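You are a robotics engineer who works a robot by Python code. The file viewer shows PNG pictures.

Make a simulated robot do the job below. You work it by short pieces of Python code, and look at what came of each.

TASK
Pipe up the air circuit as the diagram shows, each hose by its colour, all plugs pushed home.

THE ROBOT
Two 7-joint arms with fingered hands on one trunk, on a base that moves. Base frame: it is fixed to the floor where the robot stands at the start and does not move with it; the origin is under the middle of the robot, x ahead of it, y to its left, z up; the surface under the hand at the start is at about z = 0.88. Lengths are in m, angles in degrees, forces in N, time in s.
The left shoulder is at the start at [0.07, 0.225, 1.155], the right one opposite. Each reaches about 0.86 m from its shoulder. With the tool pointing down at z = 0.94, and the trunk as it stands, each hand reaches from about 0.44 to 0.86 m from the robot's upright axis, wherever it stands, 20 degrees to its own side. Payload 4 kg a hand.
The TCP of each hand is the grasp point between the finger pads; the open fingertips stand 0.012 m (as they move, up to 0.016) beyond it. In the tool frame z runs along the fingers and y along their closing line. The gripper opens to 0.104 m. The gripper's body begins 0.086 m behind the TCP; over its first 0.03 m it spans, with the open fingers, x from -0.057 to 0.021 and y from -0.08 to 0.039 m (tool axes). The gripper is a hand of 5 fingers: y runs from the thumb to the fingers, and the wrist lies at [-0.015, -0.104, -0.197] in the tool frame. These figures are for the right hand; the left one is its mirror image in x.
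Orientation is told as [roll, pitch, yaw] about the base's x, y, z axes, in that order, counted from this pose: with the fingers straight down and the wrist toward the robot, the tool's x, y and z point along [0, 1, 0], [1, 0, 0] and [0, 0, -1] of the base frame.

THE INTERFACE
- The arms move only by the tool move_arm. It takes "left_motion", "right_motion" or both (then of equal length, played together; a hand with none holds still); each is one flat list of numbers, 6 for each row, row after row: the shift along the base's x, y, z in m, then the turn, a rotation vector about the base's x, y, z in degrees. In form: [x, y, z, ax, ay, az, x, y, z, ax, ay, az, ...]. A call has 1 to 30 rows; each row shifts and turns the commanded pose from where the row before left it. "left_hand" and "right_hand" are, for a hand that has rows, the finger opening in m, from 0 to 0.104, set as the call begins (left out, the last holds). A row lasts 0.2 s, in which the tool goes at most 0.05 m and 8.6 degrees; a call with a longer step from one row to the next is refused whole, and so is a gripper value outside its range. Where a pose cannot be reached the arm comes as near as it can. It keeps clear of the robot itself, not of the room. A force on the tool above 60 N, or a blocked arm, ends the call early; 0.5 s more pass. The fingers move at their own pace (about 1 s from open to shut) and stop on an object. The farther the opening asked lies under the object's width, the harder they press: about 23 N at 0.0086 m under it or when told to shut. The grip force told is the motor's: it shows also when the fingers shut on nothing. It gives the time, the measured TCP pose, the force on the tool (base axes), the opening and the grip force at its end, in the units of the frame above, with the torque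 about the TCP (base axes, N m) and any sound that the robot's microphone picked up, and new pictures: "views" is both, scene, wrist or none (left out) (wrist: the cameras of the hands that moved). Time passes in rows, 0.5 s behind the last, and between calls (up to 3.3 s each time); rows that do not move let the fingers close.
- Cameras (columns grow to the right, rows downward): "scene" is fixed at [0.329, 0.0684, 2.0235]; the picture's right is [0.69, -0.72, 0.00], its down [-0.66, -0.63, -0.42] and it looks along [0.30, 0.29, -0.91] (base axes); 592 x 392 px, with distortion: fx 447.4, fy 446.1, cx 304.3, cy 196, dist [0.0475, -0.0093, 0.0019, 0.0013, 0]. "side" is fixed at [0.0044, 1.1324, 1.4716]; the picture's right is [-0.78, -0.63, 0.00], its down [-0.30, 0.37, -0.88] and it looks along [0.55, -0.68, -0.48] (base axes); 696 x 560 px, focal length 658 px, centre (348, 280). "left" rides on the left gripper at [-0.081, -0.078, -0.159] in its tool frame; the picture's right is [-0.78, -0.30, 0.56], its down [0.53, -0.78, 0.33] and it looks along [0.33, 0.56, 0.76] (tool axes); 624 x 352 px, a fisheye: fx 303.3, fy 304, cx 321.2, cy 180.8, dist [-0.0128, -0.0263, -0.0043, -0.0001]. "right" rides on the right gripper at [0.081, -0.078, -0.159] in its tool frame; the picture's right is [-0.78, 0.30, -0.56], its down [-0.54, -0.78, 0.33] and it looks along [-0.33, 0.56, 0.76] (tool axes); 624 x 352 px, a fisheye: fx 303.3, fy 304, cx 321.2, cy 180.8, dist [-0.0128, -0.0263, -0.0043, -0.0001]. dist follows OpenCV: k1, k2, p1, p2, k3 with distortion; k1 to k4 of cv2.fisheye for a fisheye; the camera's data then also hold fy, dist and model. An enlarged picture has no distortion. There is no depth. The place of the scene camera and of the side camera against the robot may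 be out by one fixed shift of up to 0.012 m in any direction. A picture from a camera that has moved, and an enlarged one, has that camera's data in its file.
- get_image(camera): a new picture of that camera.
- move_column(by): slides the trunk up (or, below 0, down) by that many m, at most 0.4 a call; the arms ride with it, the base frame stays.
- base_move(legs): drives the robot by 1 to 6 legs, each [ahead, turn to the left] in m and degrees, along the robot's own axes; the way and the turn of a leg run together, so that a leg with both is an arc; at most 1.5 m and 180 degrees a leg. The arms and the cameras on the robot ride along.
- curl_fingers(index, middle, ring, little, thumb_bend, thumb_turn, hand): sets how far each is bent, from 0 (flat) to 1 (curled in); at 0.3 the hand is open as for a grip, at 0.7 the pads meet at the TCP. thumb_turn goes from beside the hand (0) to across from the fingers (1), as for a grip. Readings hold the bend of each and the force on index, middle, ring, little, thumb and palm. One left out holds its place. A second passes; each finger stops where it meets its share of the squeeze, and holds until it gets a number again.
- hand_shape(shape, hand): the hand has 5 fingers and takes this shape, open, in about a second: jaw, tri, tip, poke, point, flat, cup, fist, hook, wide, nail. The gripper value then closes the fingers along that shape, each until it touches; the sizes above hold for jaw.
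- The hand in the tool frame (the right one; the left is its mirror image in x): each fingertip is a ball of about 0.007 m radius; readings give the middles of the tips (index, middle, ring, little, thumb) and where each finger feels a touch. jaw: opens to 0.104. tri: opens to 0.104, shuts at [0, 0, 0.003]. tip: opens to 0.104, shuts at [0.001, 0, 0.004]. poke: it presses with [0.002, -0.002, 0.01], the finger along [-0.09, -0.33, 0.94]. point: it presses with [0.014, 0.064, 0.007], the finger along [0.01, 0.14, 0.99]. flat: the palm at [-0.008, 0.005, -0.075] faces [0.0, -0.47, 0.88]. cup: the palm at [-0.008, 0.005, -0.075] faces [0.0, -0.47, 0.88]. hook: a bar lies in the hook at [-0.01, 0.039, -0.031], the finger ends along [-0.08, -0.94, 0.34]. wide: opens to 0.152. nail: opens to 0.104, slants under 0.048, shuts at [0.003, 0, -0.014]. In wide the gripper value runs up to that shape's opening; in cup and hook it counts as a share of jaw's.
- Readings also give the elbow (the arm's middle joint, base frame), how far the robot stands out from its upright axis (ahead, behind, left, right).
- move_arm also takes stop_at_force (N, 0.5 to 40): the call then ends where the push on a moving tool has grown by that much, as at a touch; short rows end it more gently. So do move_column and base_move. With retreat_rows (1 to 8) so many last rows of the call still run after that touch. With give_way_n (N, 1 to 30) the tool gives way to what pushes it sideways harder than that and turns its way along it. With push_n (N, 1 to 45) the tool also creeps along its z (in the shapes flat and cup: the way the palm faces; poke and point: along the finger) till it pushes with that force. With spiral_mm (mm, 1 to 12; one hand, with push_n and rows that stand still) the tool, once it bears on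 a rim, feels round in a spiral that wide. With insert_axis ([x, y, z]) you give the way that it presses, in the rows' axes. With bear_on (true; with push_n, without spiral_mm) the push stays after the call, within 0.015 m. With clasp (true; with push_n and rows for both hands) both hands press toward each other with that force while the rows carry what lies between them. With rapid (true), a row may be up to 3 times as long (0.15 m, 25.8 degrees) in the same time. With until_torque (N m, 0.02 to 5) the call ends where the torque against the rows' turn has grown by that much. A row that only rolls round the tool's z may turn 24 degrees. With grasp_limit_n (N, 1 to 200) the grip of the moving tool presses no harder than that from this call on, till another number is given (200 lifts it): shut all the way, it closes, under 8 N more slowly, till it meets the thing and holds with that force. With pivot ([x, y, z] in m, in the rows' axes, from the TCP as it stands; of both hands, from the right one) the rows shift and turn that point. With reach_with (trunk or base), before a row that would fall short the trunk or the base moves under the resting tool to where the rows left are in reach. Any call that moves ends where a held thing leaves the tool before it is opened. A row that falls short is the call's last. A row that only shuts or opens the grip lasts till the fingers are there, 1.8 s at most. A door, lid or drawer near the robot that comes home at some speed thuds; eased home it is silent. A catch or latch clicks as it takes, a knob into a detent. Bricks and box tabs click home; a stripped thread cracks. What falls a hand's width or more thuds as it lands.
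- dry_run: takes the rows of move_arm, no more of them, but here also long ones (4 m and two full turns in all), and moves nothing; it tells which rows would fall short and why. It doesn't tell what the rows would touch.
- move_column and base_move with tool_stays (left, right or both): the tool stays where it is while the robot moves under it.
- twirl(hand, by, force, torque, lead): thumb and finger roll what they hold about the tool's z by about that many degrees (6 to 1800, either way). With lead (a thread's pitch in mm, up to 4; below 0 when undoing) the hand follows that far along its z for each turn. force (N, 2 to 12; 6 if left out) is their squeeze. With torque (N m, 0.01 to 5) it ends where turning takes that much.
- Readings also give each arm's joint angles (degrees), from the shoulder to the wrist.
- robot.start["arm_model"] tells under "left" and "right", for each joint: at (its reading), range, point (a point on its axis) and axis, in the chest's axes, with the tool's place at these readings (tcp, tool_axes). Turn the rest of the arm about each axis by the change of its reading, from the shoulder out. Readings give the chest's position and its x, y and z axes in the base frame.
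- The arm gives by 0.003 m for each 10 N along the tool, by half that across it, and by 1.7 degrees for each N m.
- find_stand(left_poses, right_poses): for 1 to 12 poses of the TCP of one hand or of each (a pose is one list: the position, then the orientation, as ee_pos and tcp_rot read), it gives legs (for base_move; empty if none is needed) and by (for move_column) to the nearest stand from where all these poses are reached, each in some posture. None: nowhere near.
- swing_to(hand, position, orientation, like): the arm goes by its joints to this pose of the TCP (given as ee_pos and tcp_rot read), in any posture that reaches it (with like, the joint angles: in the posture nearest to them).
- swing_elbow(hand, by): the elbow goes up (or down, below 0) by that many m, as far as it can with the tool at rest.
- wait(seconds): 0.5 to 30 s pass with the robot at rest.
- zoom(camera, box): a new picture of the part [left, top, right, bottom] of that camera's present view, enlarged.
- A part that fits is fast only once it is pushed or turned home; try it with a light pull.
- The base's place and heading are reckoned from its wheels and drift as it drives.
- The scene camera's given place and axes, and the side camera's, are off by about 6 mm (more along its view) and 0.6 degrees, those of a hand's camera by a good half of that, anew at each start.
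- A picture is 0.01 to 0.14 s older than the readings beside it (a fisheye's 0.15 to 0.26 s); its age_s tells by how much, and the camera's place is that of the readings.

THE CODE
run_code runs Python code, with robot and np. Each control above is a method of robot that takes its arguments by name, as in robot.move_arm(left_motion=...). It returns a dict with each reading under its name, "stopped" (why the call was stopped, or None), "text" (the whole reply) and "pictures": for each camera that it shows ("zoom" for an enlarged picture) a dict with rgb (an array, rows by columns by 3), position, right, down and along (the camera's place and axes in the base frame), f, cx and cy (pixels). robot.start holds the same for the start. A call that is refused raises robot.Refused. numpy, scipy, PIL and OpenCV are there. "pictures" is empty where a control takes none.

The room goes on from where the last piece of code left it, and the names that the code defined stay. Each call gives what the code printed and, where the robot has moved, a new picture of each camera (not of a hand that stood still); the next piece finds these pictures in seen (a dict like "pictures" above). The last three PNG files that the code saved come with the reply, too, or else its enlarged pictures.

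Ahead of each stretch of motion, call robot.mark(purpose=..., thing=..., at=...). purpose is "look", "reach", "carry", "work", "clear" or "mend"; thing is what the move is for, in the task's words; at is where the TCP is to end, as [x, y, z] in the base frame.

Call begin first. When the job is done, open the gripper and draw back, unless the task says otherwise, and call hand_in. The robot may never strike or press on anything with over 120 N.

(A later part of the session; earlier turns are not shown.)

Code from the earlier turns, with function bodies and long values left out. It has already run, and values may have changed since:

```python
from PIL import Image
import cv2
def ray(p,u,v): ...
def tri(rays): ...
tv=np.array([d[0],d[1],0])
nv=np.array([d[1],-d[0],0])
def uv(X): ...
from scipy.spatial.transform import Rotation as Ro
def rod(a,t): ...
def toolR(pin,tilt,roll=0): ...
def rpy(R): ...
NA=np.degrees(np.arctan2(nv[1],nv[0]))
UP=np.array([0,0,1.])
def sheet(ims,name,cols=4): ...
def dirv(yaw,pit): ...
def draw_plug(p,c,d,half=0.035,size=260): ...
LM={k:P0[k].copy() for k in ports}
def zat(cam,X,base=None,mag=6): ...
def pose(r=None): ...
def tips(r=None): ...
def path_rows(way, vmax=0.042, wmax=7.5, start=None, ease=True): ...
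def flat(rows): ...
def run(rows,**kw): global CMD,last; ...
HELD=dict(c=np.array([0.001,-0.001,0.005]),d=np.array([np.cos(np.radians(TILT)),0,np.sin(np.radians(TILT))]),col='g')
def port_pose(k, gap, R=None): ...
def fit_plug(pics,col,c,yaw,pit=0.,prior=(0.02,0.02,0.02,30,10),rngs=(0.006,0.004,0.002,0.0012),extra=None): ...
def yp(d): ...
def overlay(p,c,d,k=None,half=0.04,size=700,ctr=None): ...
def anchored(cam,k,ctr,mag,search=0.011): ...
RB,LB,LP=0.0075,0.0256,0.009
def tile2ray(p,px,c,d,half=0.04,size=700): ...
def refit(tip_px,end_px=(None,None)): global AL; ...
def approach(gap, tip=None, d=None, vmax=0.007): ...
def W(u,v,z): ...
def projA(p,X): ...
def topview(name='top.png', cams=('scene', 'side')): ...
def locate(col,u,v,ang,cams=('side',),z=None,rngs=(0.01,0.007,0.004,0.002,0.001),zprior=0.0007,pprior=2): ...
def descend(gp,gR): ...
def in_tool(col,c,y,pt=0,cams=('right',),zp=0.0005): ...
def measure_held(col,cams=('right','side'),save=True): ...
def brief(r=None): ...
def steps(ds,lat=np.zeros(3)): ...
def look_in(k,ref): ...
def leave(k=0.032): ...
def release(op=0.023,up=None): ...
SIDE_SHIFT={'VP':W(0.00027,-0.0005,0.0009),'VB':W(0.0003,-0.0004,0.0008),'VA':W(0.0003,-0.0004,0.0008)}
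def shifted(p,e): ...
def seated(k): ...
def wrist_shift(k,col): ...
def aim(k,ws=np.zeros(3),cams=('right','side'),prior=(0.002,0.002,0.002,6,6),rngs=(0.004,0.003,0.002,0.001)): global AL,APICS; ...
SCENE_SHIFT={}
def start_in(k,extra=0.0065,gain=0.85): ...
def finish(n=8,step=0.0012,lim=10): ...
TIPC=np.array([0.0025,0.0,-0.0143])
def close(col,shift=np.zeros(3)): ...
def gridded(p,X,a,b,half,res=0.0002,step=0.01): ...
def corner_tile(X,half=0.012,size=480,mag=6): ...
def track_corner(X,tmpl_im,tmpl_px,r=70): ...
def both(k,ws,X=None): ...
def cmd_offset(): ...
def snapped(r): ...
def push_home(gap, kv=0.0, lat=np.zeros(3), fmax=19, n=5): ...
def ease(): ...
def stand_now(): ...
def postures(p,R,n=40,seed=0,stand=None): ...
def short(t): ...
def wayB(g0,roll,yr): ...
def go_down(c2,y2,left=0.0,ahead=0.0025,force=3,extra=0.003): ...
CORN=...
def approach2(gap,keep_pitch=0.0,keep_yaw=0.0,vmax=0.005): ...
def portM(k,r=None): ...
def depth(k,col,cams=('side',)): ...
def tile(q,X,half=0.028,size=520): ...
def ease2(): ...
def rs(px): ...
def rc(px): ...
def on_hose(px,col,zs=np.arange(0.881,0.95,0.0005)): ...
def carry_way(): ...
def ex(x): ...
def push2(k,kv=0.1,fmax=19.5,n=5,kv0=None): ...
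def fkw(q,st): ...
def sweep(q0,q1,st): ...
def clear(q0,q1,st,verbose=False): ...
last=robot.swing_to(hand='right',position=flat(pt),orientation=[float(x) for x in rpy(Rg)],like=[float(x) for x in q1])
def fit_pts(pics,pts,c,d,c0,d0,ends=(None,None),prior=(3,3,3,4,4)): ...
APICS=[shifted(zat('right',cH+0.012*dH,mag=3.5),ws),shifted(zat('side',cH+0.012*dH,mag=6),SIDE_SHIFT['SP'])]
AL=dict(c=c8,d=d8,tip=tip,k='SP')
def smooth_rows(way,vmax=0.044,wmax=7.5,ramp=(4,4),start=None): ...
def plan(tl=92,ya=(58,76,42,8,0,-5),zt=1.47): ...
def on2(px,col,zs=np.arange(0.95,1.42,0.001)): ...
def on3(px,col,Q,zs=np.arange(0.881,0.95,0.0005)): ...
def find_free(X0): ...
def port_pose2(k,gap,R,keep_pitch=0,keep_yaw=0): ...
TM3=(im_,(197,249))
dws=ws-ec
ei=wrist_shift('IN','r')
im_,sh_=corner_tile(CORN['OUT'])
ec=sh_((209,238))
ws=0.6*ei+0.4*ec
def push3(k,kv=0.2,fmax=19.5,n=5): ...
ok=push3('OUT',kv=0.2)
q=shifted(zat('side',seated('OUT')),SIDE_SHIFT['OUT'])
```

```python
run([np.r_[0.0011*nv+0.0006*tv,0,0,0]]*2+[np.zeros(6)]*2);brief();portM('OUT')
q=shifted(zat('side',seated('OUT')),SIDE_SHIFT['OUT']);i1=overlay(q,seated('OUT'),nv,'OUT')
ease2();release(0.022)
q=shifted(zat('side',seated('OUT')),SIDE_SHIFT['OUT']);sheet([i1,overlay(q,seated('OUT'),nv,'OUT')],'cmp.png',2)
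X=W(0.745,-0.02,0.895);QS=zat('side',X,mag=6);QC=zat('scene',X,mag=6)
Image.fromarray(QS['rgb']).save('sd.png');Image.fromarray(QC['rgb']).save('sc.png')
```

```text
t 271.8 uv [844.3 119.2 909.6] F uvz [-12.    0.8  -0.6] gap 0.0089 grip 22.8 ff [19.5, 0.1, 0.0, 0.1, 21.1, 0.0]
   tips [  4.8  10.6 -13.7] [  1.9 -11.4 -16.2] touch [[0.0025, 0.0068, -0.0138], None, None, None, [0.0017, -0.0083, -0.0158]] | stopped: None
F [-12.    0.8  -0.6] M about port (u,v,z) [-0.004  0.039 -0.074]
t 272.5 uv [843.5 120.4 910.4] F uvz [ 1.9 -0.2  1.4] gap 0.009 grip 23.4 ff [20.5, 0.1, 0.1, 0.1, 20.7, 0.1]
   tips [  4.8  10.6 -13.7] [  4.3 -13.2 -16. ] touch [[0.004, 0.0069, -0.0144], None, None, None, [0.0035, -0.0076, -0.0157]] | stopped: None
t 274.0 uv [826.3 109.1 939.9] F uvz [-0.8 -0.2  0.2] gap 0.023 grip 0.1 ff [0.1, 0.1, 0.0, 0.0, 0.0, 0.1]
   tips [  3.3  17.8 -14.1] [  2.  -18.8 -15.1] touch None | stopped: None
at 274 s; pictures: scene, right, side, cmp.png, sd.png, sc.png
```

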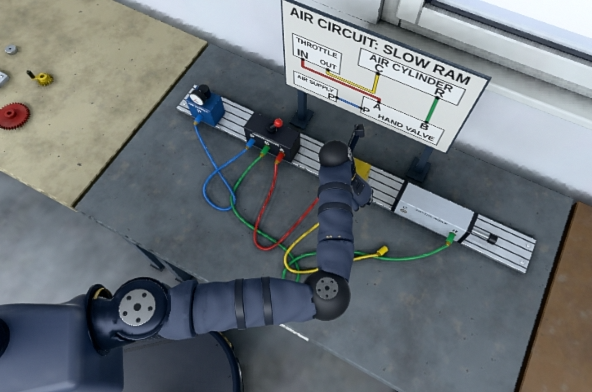

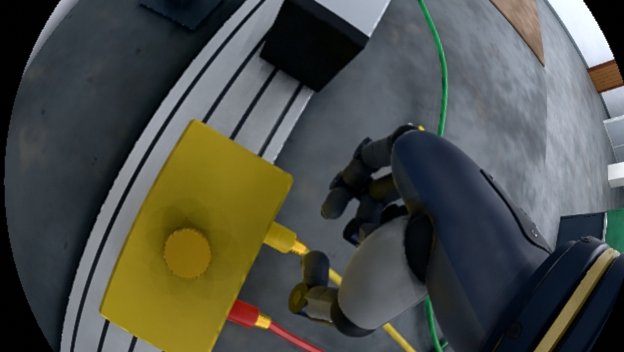

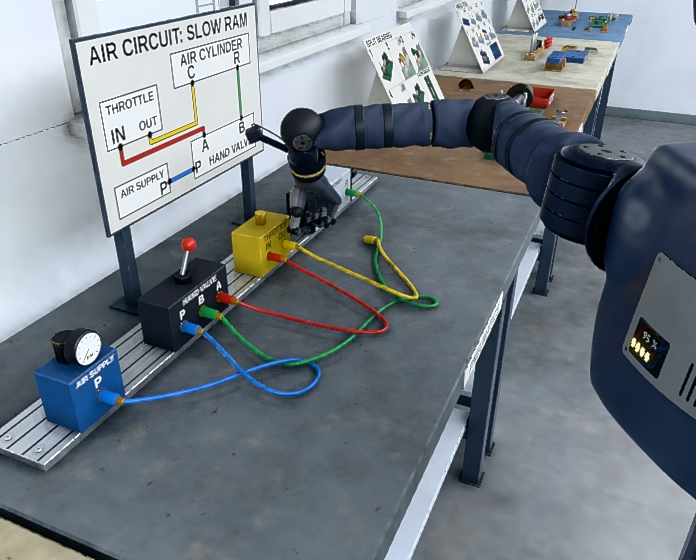

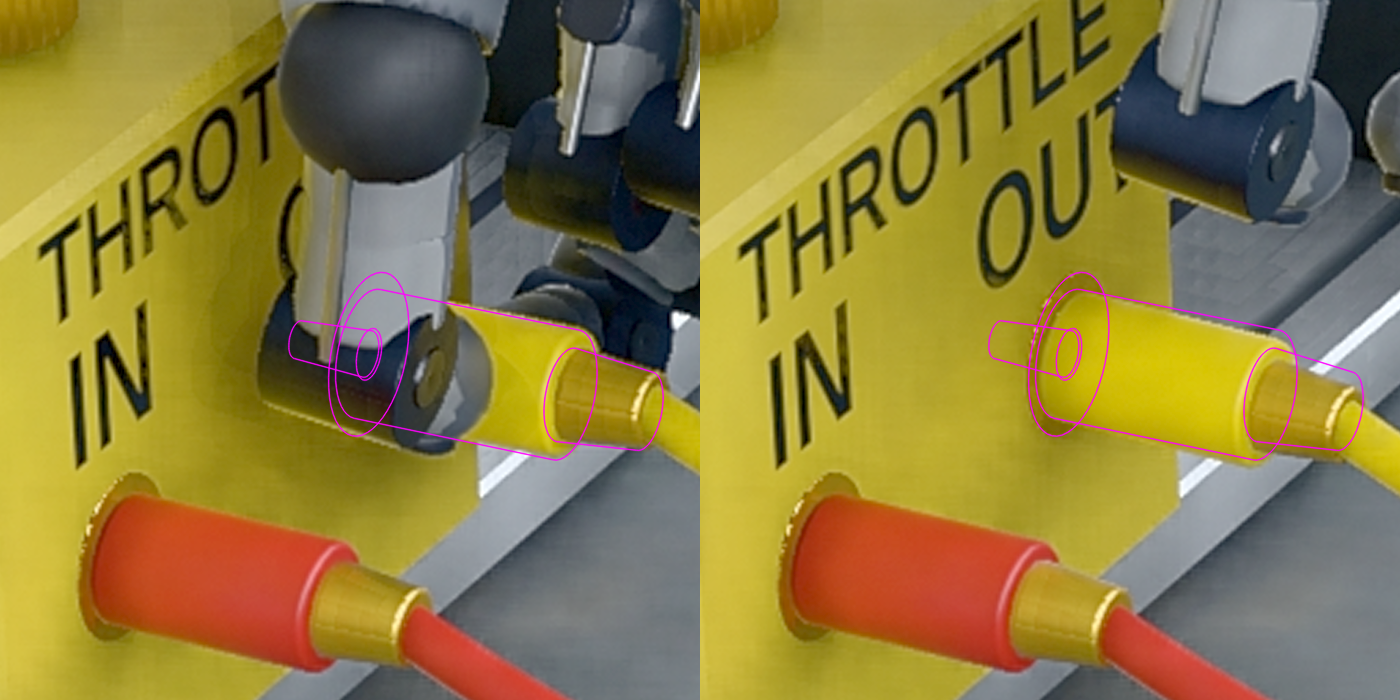

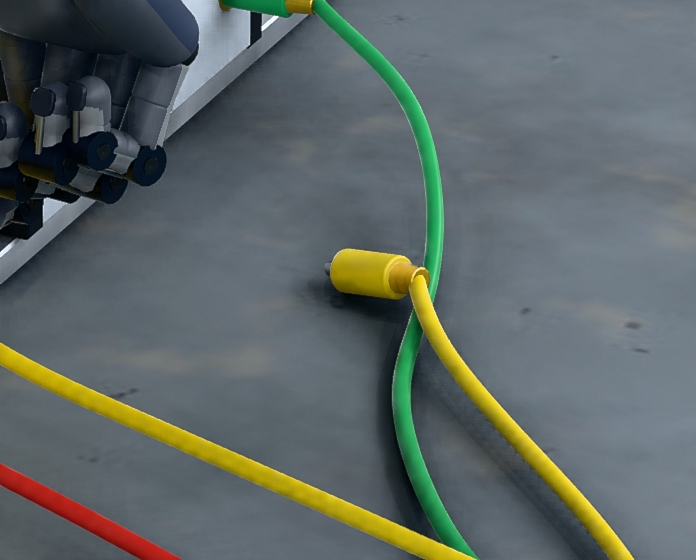

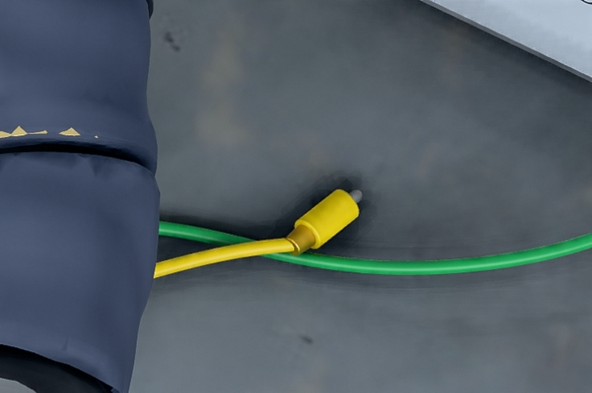

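```python
Xb,e=tri([ray(QS,421,277),ray(QC,291,246)]);Xt,e2=tri([ray(QS,326,269),ray(QC,360,192)]);print(np.round(uv(Xb),4),e,np.round(uv(Xt),4),e2,np.linalg.norm(Xt-Xb))
d=(Xt-Xb)/np.linalg.norm(Xt-Xb);c=Xb+0.0228*d;print(np.array(yp(d))-[NA,0])
pics=[zat('side',c),zat('scene',c)]
c2,y2,p2,e,n=fit_plug(pics,'y',c,*yp(d),prior=(0.003,0.003,0.003,6,6),rngs=(0.003,0.002,0.001));print(np.round(uv(c2),4),y2-NA,p2,e,n)
sheet([draw_plug(p,c2,dirv(y2,p2),size=450) for p in pics],'plug.png',2)
for px in [(180,232),(230,240),(330,263),(380,267),(450,265),(520,257)]: print('green',px,on3(px,'g',QS))
for px in [(170,266),(220,255),(270,246)]: print('yellow',px,on3(px,'y',QS))
print(last['right_joint angles'])
```

```text
[ 0.7219 -0.0271  0.8978] [0.0002, 0.0002] [ 0.7634 -0.044   0.8853] [0.0004, 0.0004] 0.0465193654639741
[-22.1339 -15.6092]
[ 0.7433 -0.036   0.8909] -21.577653118003436 -13.062136905139688 0.19521124672079831 159
green (180, 232) [array([707,  19, 891]), array([700,  18, 912]), array([700,  18, 913])]
green (230, 240) [array([715,  -2, 888]), array([708,  -3, 911]), array([705,  -3, 917])]
green (330, 263) [array([723, -45, 898])]
green (380, 267) [array([731, -65, 899]), array([728, -65, 907])]
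green (450, 265) [array([743, -91, 908])]
green (520, 257) [array([ 759, -116,  914])]
yellow (170, 266) [array([692,  16, 889])]
yellow (220, 255) [array([706,  -1, 891])]
yellow (270, 246) [array([718, -19, 897])]
[96.4, 100.5, -98.9, 87.0, -109.9, 93.0, -60.1]
at 274 s; pictures: plug.png
```

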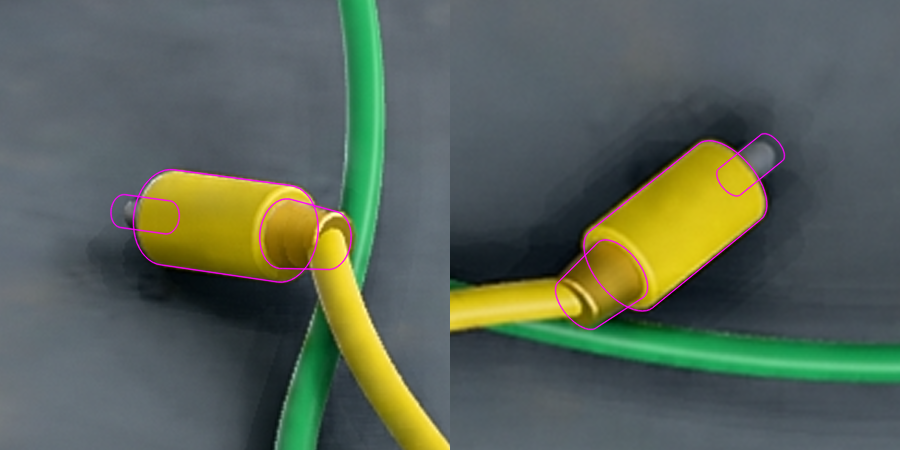

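```python
Rg=toolR(y2,2,0);pg=c2-0.002*dirv(y2,0)-Rg@TIPC
CMD=list(pose())
reach=[(W(0.785,0.04,0.938),toolR(NA-12,4,8)),(pg+0.026*UP,Rg)]
rows=smooth_rows(reach,vmax=0.036,ramp=(2,3))
for rl in (0,10,18):
    Rc_=toolR(NA,9,rl);pc_=LM['C']-0.0133*nv-Rc_@TIPC
    rr=np.r_[rows,path_rows([(pg,Rg),(pg+0.03*UP,Rg),(pc_-0.025*nv,Rc_),(pc_+0.012*nv,Rc_)],start=reach[-1],ease=False)]
    print(rl,len(rr),short(robot.dry_run(right_motion=flat(rr))['text']))
robot.mark(purpose='reach',thing='second plug of the yellow hose',at=flat(pg))
s=short(robot.dry_run(right_motion=flat(np.r_[rows,[[0,0,-0.028,0,0,0]]]))['text'])
if s=='OK':
    run(rows,right_hand=0.019);brief();print(last['right_joint angles'])
    c3,y3=in_tool('y',c2,y2,pt=-14,zp=0.001);print(np.round(uv(c3)*1000,1))
    q=zat('right',c2,mag=2.5);Image.fromarray((255*(q['rgb']/255.)**0.7).astype(np.uint8)).save('wr.png')
```

```text
0 13 OK
10 13 OK
18 13 OK
t 275.9 uv [737.5 -34.1 900.6] F uvz [ 0.1 -0.   0.9] gap 0.0184 grip 0.1 ff [0.0, 0.1, 0.0, 0.0, 0.1, 0.0]
   tips [  3.9  17.6 -13.1] [  2.2 -16.4 -14.6] touch None | stopped: None
[86.1, 110.0, -100.1, 87.1, -117.3, 98.4, -49.8]
plug from tip middle (ahead,left,up) mm [  2.5   0.5 -23. ] yaw vs hand -0.4 fit 0.24 68
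[742.1 -36.2 891.6]
at 276 s; pictures: scene, right, side, plug.png, wr.png
```

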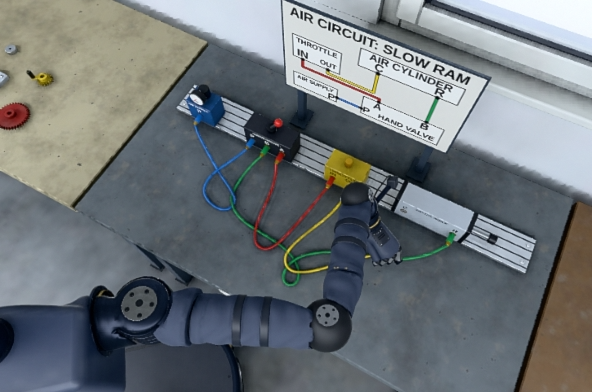

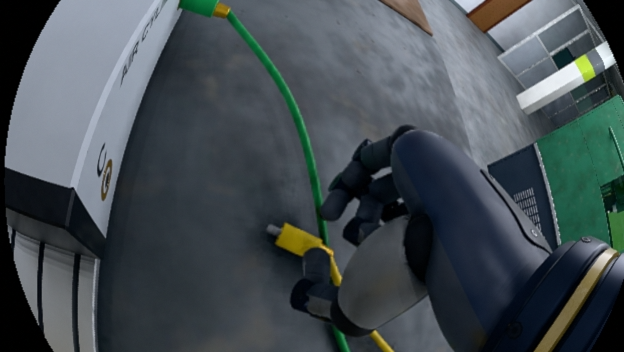

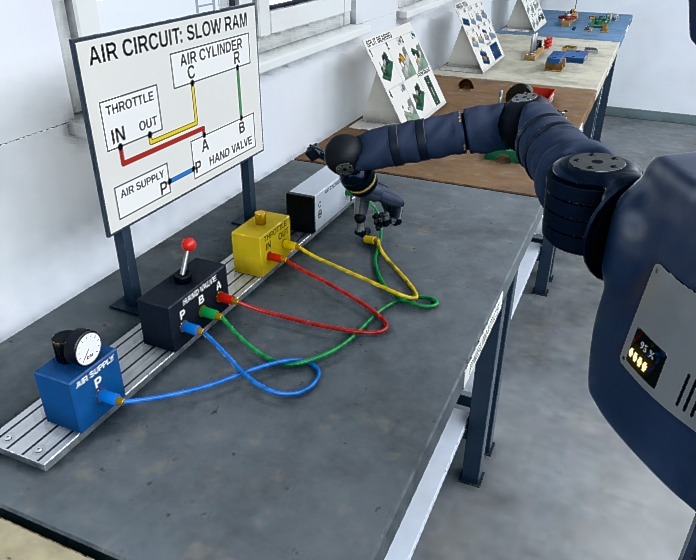

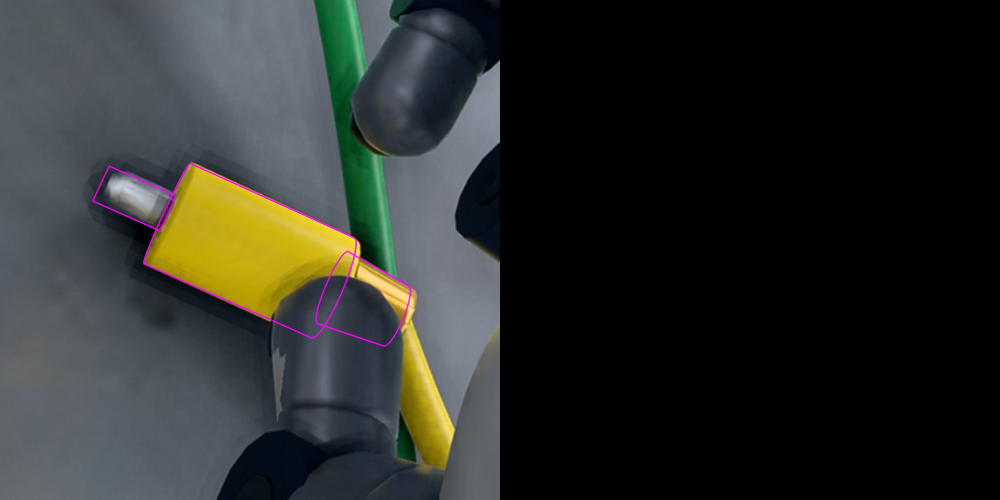

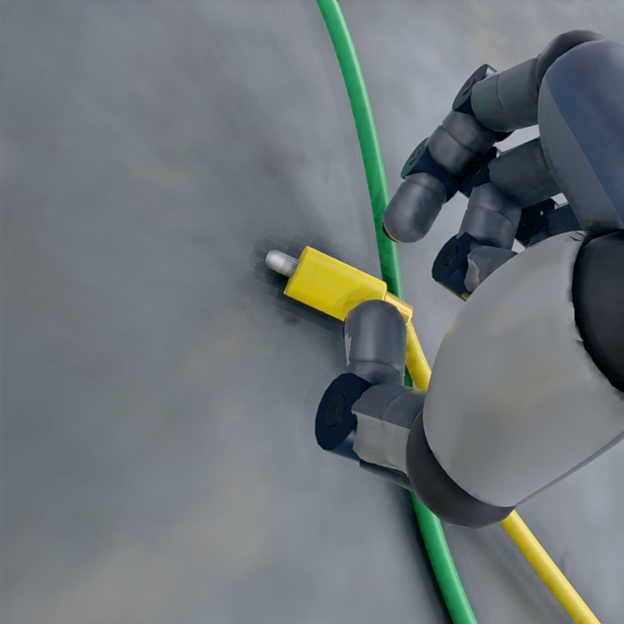

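```python
go_down(c3,y3,left=-0.0005,ahead=0.002,extra=0.0022)
pics=[zat('right',c3,mag=4),zat('side',c3)]
c5,y5,p5,e,n=fit_plug(pics,'y',c3-0.001*UP,y3,-7,prior=(0.004,0.004,0.002,8,10),rngs=(0.004,0.003,0.002,0.001));print(np.round(uv(c5)*1000,1),y5-NA,p5,e,n)
print([np.round(uv(t)*1000,1) for t in tips()])
sheet([draw_plug(p,c5,dirv(y5,p5),size=500) for p in pics],'plug.png',2)
q=zat('right',c2,mag=2.5);Image.fromarray((255*(q['rgb']/255.)**0.7).astype(np.uint8)).save('wr.png')
```

```text
t 277.8 uv [739.7 -33.  877.2] F uvz [ 0.9 -0.7  2.7] gap 0.0204 grip 0.1 ff [0.1, 0.1, 0.0, 0.1, 0.1, 0.0]
   tips [  2.7  17.3 -13. ] [  2.2 -16.4 -14.6] touch None | stopped: None
[743.6 -36.2 889.5] -20.62696985915413 -3.3355265109675005 0.1784831837338874 131
[array([735.5, -50. , 890.2]), array([747.1, -18.4, 892. ])]
at 278 s; pictures: scene, right, side, plug.png, wr.png
```

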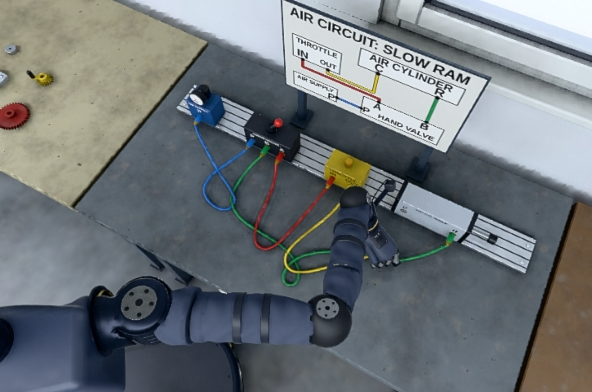

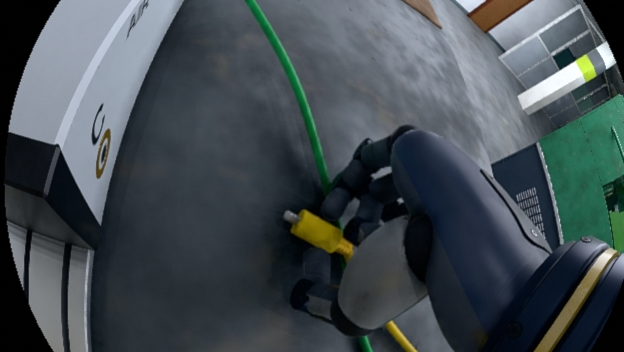

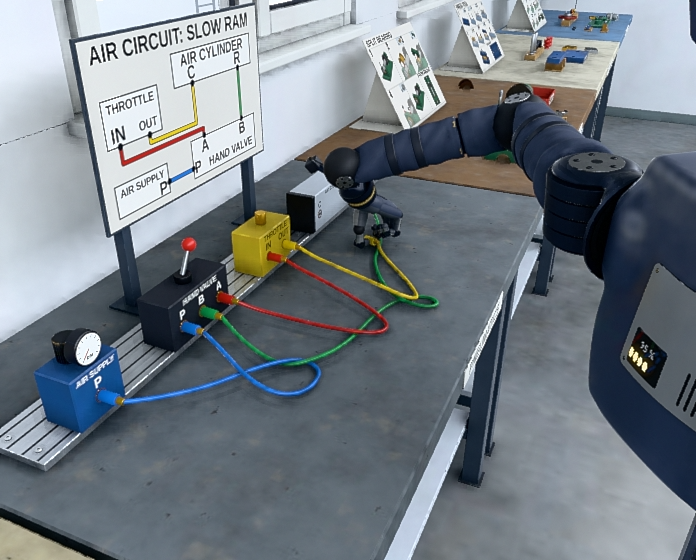

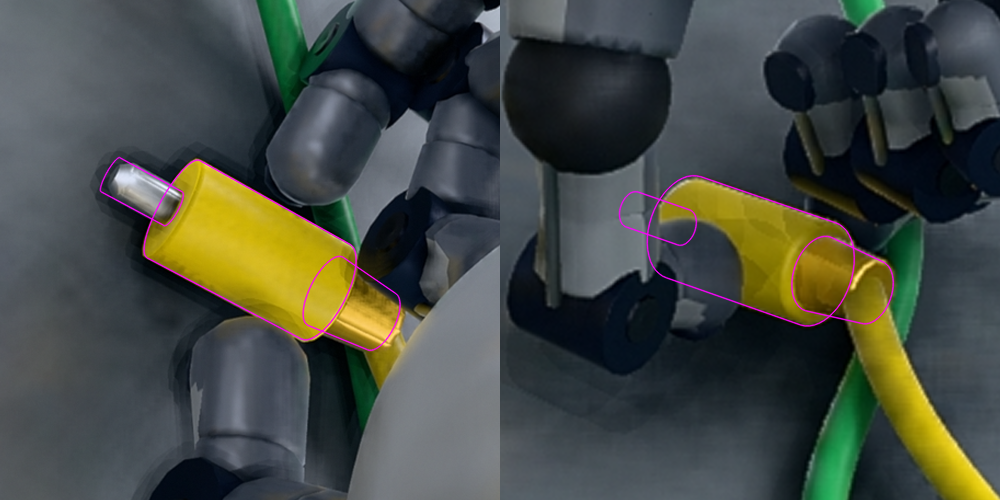

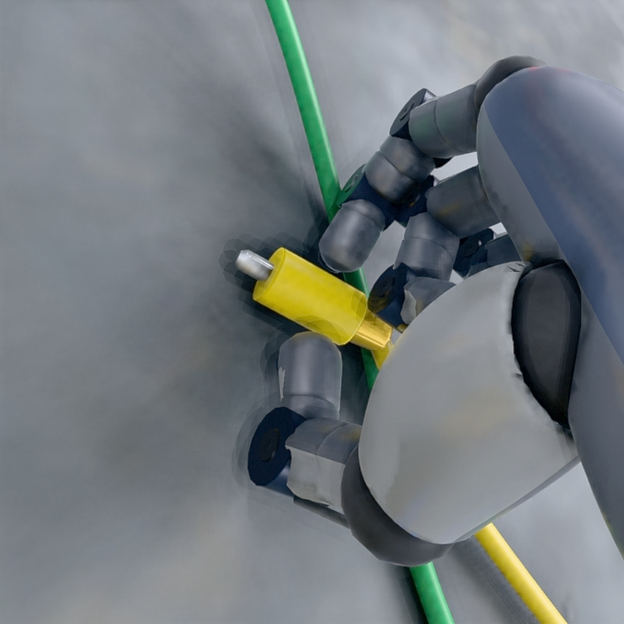

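```python
p,R=pose();a_,b_=tips();dd=dirv(y5,0);ss=np.cross(UP,dd)
Q=rod(ss,np.radians(-3.5))@rod(dd,np.radians(-2.0));pn=a_+Q@(p-a_)+0.001*dd-0.0007*ss-0.0003*UP
rows=np.zeros((6,6));rv=np.degrees(Ro.from_matrix(Q).as_rotvec());rows[:2]=np.r_[(pn-p)/2,rv/2];print(rpy(Q@R),rpy(R))
run(rows,right_hand=0.0);brief();measure_held('y')
q=zat('right',c2,mag=4);Image.fromarray((255*(q['rgb']/255.)**0.7).astype(np.uint8)).save('wr.png')
```

```text
[  5.5167  -1.5698 -94.897 ] [  2.    0.4 -94.8]
t 279.5 uv [739.6 -34.7 876.7] F uvz [-0.8 -0.7  3.9] gap 0.0092 grip 23.3 ff [20.3, 0.1, 0.0, 0.0, 19.7, 0.0]
   tips [  3.8  11.1 -14.1] [  3.2 -12.1 -15.4] touch [[0.0029, 0.0074, -0.0114], None, None, None, [0.0031, -0.0066, -0.013]] | stopped: None
held {'c': array([ 0.0065,  0.0017, -0.0128]), 'd': array([ 0.9911, -0.0206,  0.1312]), 'col': 'y'} pitch -2.0 fit 0.21 105
at 280 s; pictures: scene, right, side, held.png, wr.png
```

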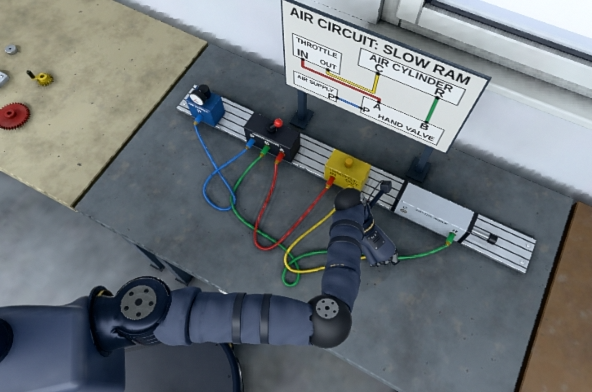

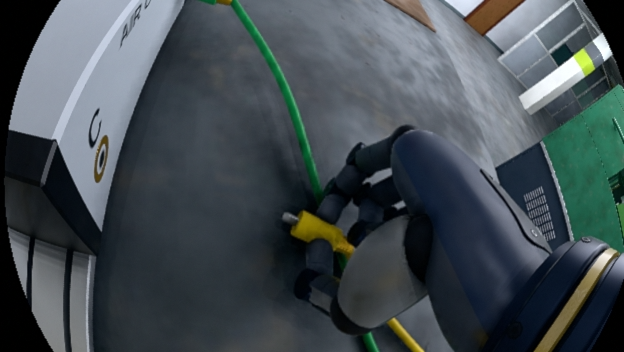

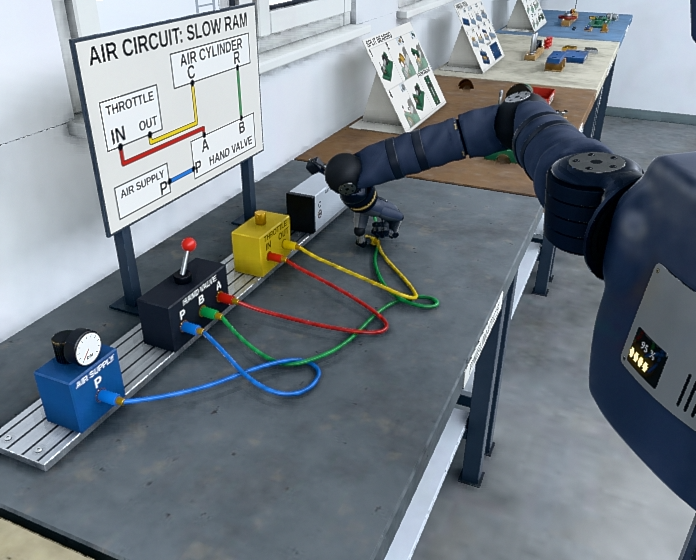

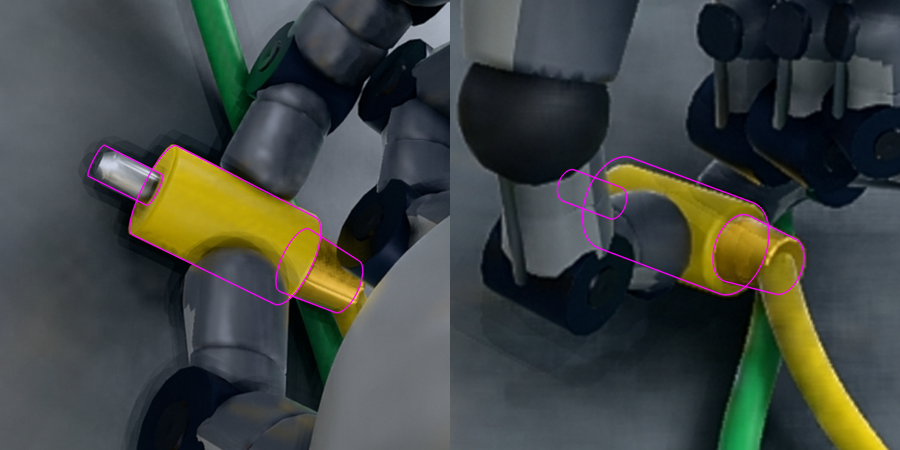

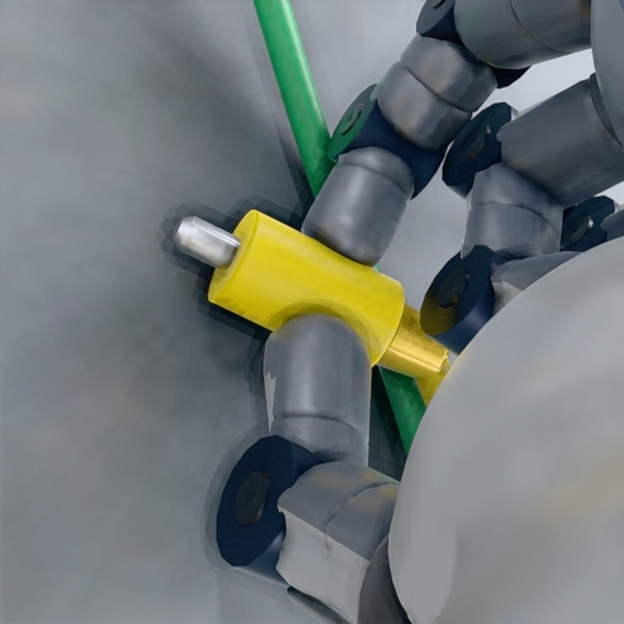

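```python
HELD['c']=np.array([0.0062,0.0,-0.0127]);p,R=pose();CMD=[p,R]
tp,tR=port_pose('C',0.012,toolR(NA,8,10))
robot.mark(purpose='carry',thing='second plug of the yellow hose, to port C of the cylinder',at=flat(tp))
run([np.r_[0.007*UP,0,0,0],np.r_[0.013*UP+0.003*nv,0,0,0],np.r_[0.012*UP+0.008*nv,0,0,2]]);brief()
q=zat('side',pose()[0],mag=6);Image.fromarray(q['rgb']).save('sd.png')
```

```text
t 280.6 uv [752.6 -35.5 906.6] F uvz [-0.7  0.3 -0.4] gap 0.0086 grip 23.0 ff [20.5, 0.1, 0.0, 0.1, 20.7, 0.1]
   tips [  3.8  11.1 -14.1] [  3.2 -12.1 -15.4] touch [[0.0032, 0.007, -0.0123], None, None, None, [0.003, -0.0065, -0.0124]] | stopped: None
at 281 s; pictures: scene, right, side, sd.png
```

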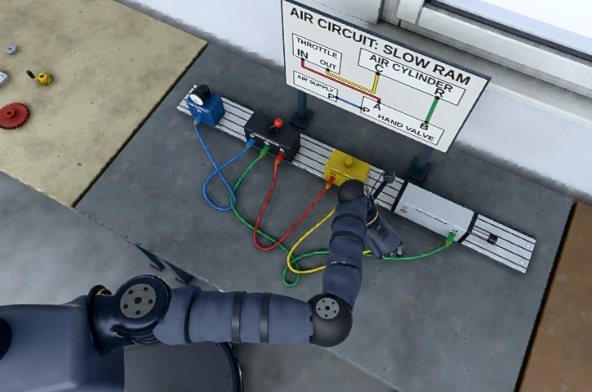

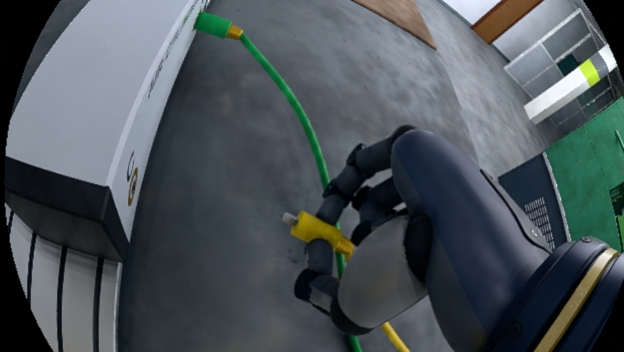

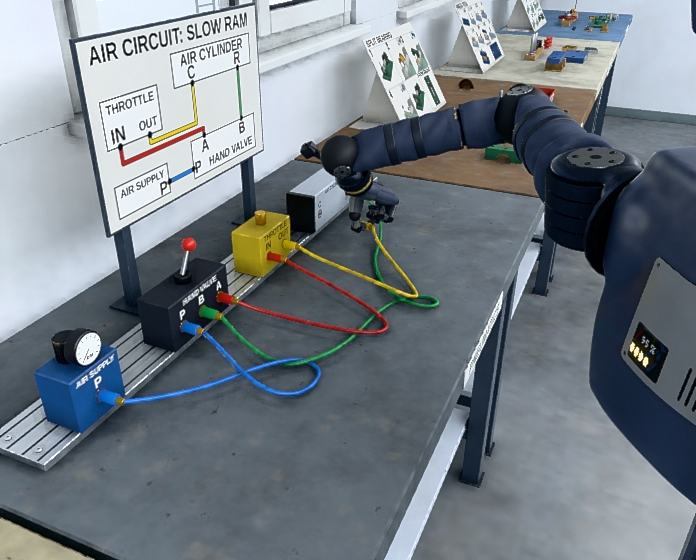

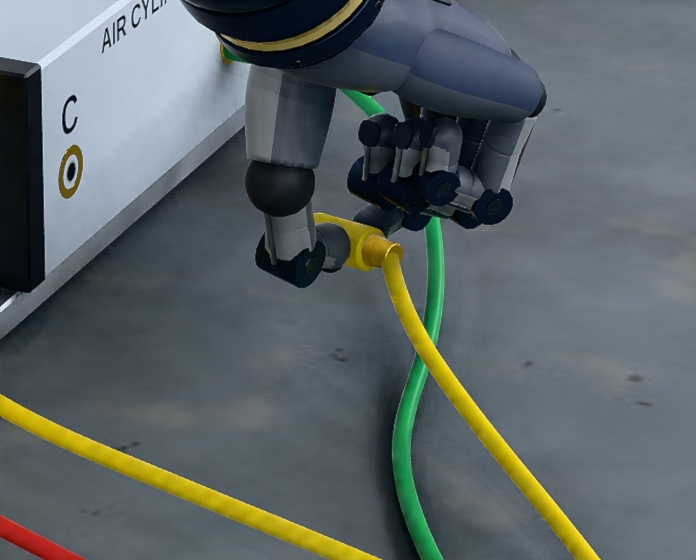

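```python
rows=smooth_rows([(tp-0.022*nv+0.001*UP,toolR(NA-5,7.5,7)),(tp,tR)],vmax=0.022,wmax=6,ramp=(1.5,3));s=short(robot.dry_run(right_motion=flat(np.r_[rows,[np.r_[0.034*nv,0,0,0]]]))['text']);print(len(rows),s)
if s=='OK':
    run(rows);brief();print(last['right_joint angles'])
    im1,sh1=corner_tile(CORN['C']);Image.fromarray(im1).save('corner.png');print(np.round(uv(CORN['C']),4))
    aim('C',np.zeros(3),prior=(0.003,0.003,0.003,5,5))
    q=zat('right',LM['C'],mag=2);Image.fromarray((255*(q['rgb']/255.)**0.8).astype(np.uint8)).save('wr.png')
```

```text
6 OK
t 282.1 uv [822.2 -36.1 912.6] F uvz [-0.4  0.8  0.1] gap 0.0086 grip 22.7 ff [20.8, 0.0, 0.0, 0.0, 20.8, 0.1]
   tips [  3.8  11.1 -14.1] [  3.2 -12.1 -15.4] touch [[0.0031, 0.0074, -0.0116], None, None, None, [0.0032, -0.0068, -0.0118]] | stopped: None
[86.1, 106.7, -97.4, 74.8, -113.8, 79.1, -73.0]
[ 0.8608 -0.0185  0.9746]
tip-port [-9.7  2.3 -1. ] yaw -0.4 pitch -2.9 fit 0.1 75 vs model [0.2 1.7 1.5]
at 282 s; pictures: scene, right, side, corner.png, plug.png, wr.png
```

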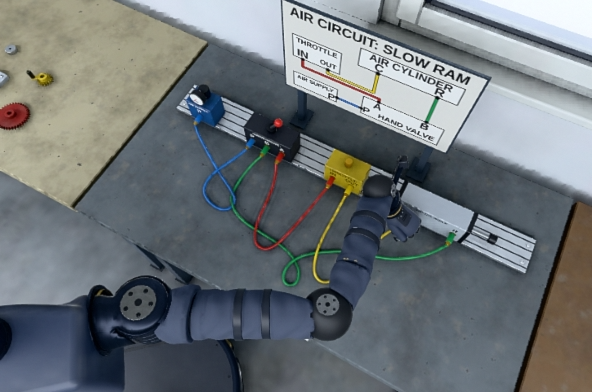

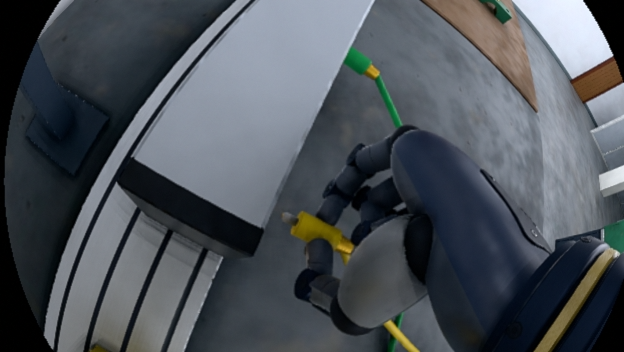

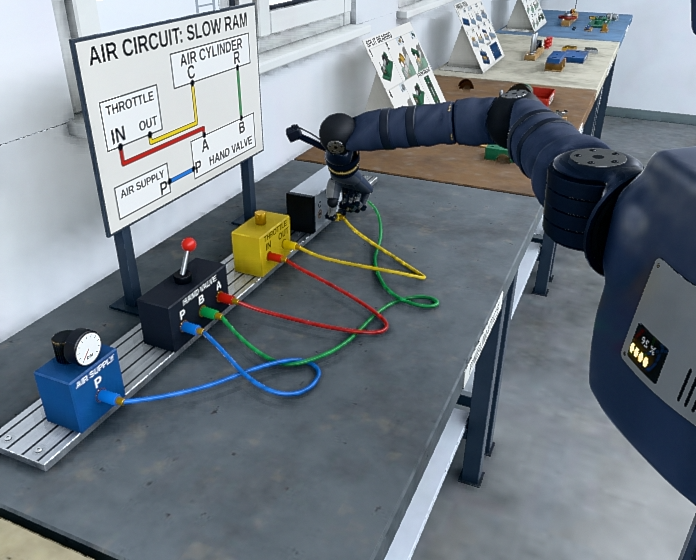

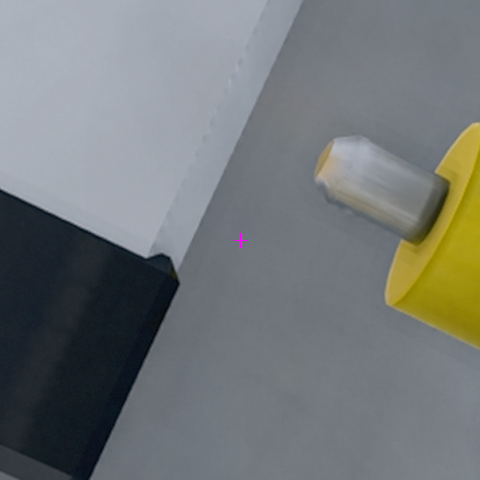

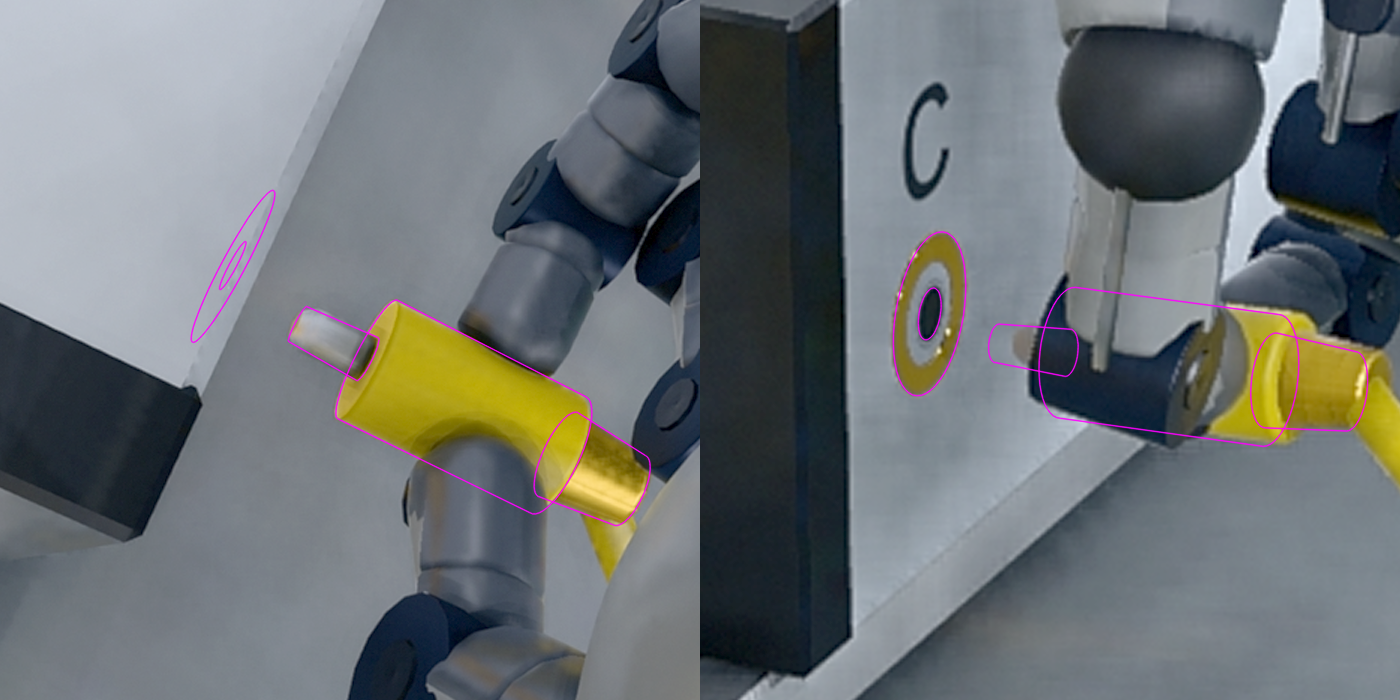

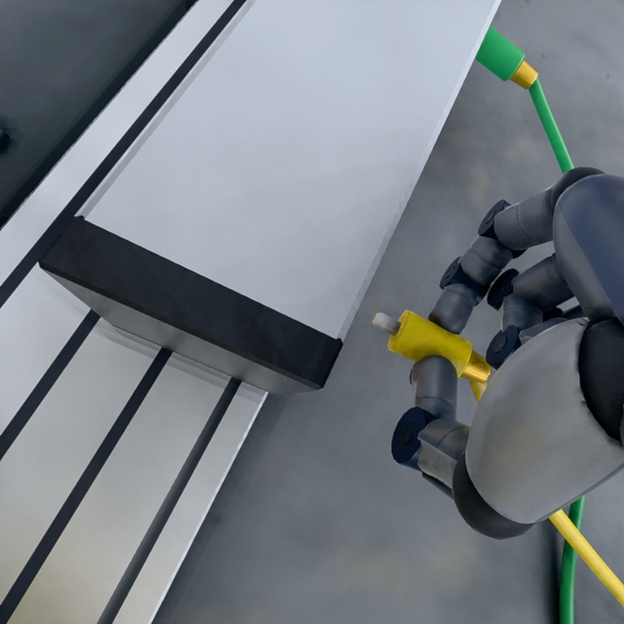

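```python
ec=sh1((146,258));TM4=(im1,(146,258));er=wrist_shift('R','g')
q=shifted(zat('side',CORN['C']),SIDE_SHIFT['C']);t_=tile(q,CORN['C'],half=0.02,size=480).copy();cv2.drawMarker(t_,(240,240),(255,0,255),0,14,1)
q2=shifted(zat('scene',CORN['C']),SCENE_SHIFT['C']);t2=tile(q2,CORN['C'],half=0.02,size=480).copy();cv2.drawMarker(t2,(240,240),(255,0,255),0,14,1)
sheet([t_,t2],'corner.png',2)
aim('C',0.6*ec+0.4*er,prior=(0.003,0.003,0.003,5,5))
```

```text
wrist shift [-3.7 -2.7  1. ]
wrist shift by R [ 2.  -0.3 -0.2] yaw -0.1 fit 0.69 13
tip-port [-11.4   0.6  -0.9] yaw 0.1 pitch -2.3 fit 0.06 85 vs model [-1.4 -0.2  1.4]
at 282 s; pictures: corner.png, plug.png
```

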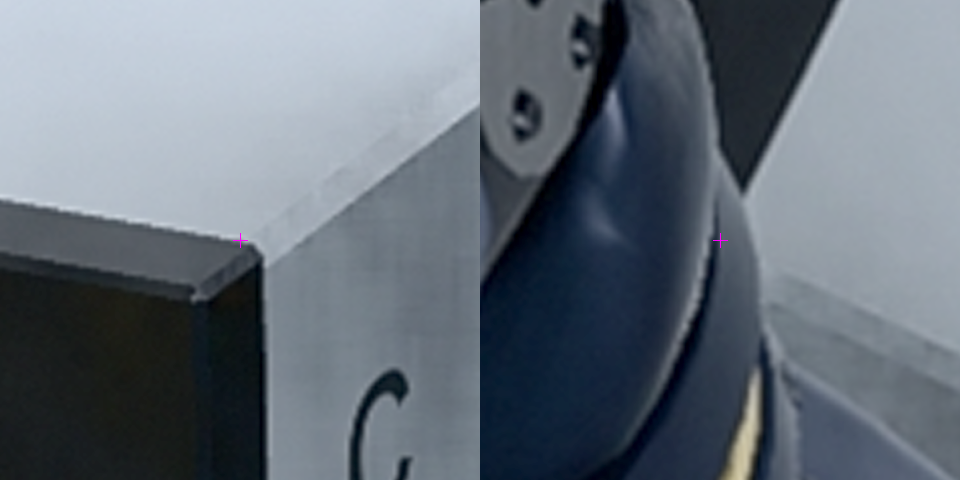

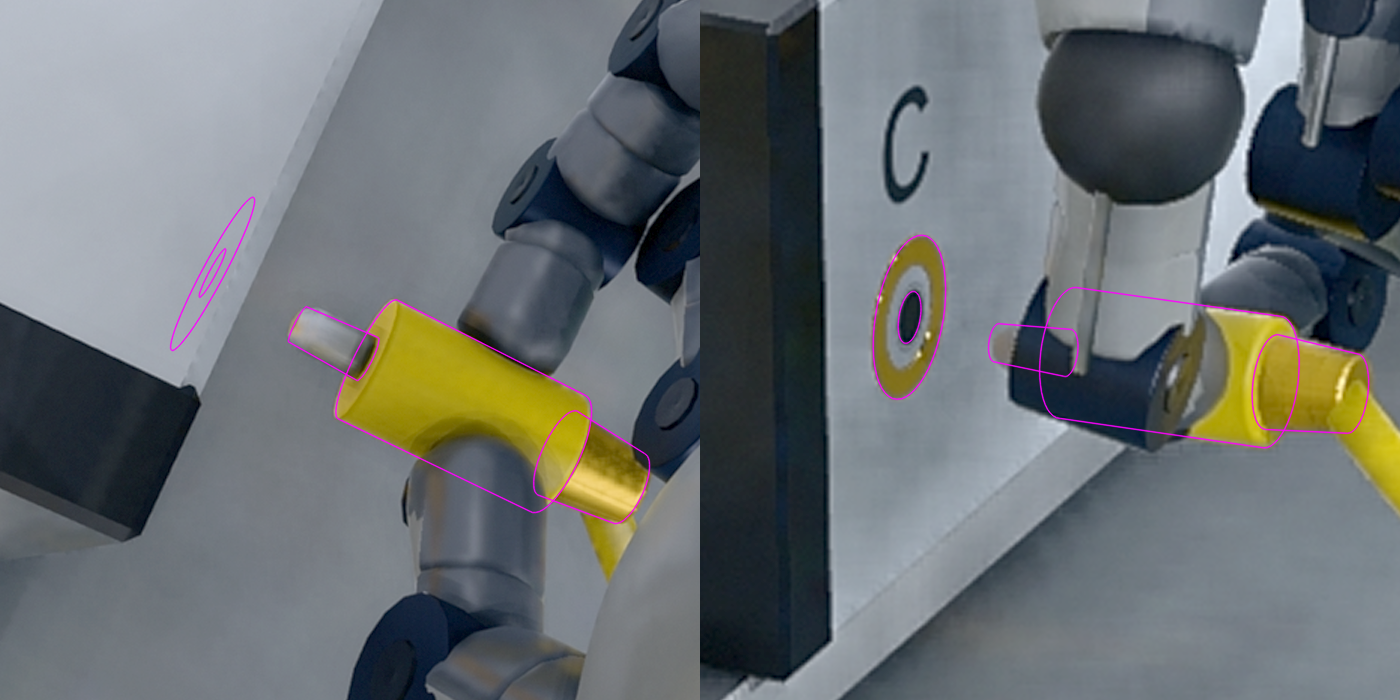

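```python
ws0=0.6*ec+0.4*er
rw=tile2ray(APICS[0],(297,323),AL['c'],AL['d']);rsd=tile2ray(APICS[1],(295,346),AL['c'],AL['d'])
c=seated('R');pR=zat('right',c,mag=4)
cR,yR,pR_,e,n=fit_plug([pR],'g',c-ec,NA,0,prior=(0.004,0.004,0.0003,2,1),rngs=(0.004,0.003,0.002,0.001));dd=cR-pR['position'];dd/=np.linalg.norm(dd);er2=c-pR['position'];er2-=dd*(er2@dd)
print('R',np.round(uv(er2)*1000,1),round(yR-NA,1),e,n)
for nm,s in (('none',np.zeros(3)),('mix',ws0),('corner',ec),('R',er2)):
    X,e=tri([(rw[0]-ws0+s,rw[1]),rsd]);print(nm,np.round(uv(X-LM['C'])*1000,1),e)
tR_=tile(pR,c-0.005*nv,half=0.03,size=520).copy()
sheet([draw_plug(pR,cR,dirv(yR,pR_),size=520)],'held.png',1)
p,R=pose();q=zat('right',LM['C'],mag=2);print('cam',np.round(uv(q['position']),4),'in tool',np.round(R.T@(q['position']-p)*1000,1),'CMD',np.round(uv(CMD[0])*1000,1))
```

```text
R [-4.7 -2.5  3.6] -0.7 0.08896732204905329 57
none [-10.7   1.7  -1.3] [0.001, 0.001]
mix [-11.2   0.5  -1.2] [0.0001, 0.0001]
corner [-12.5   0.4  -0.6] [0.0014, 0.0014]
R [-13.2   0.4  -0.2] [0.0021, 0.0021]
cam [0.8812 0.006  1.0878] in tool [  78.1  -74.6 -155.8] CMD [820.2 -37.  913.9]
at 282 s; pictures: held.png
```

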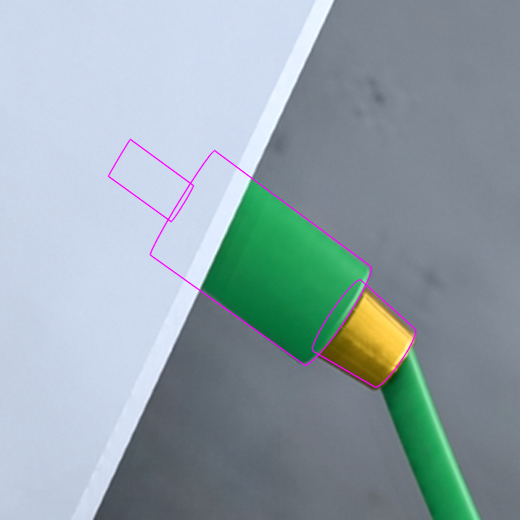

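```python
tip,d=AL['tip'],AL['d'];p,R=pose();p=CMD[0]+0.5*(p-CMD[0])
HELD['d']=R.T@d;HELD['c']=R.T@(tip-d*(LB/2+LP)-p)
tp,tR=port_pose2('C',0.004,R,keep_pitch=0,keep_yaw=-0.7)
rows=np.r_[path_rows([(tp,tR)],vmax=0.005,wmax=3,start=(p,R),ease=False),np.zeros((2,6))];run(rows);brief()
im1,sh1=corner_tile(CORN['C']);Image.fromarray(im1).save('corner.png')
ec=track_corner(CORN['C'],*TM4)
aim('C',ec,prior=(0.002,0.002,0.002,3,3))
```

```text
t 283.0 uv [829.3 -37.9 910.2] F uvz [ 0.  -0.1 -0.6] gap 0.0086 grip 22.7 ff [20.6, 0.1, 0.1, 0.1, 20.7, 0.0]
   tips [  3.8  11.1 -14.1] [  3.2 -12.1 -15.4] touch [[0.0028, 0.0063, -0.0114], None, None, None, [0.0028, -0.0065, -0.0125]] | stopped: None
corner match 0.99 (204, 268)
wrist shift [-1.  -1.9  0.5]
tip-port [-4.1 -1.9 -2.3] yaw -1.0 pitch -0.5 fit 0.06 87 vs model [-0.3 -0.8  0.8]
at 283 s; pictures: scene, right, side, corner.png, plug.png
```

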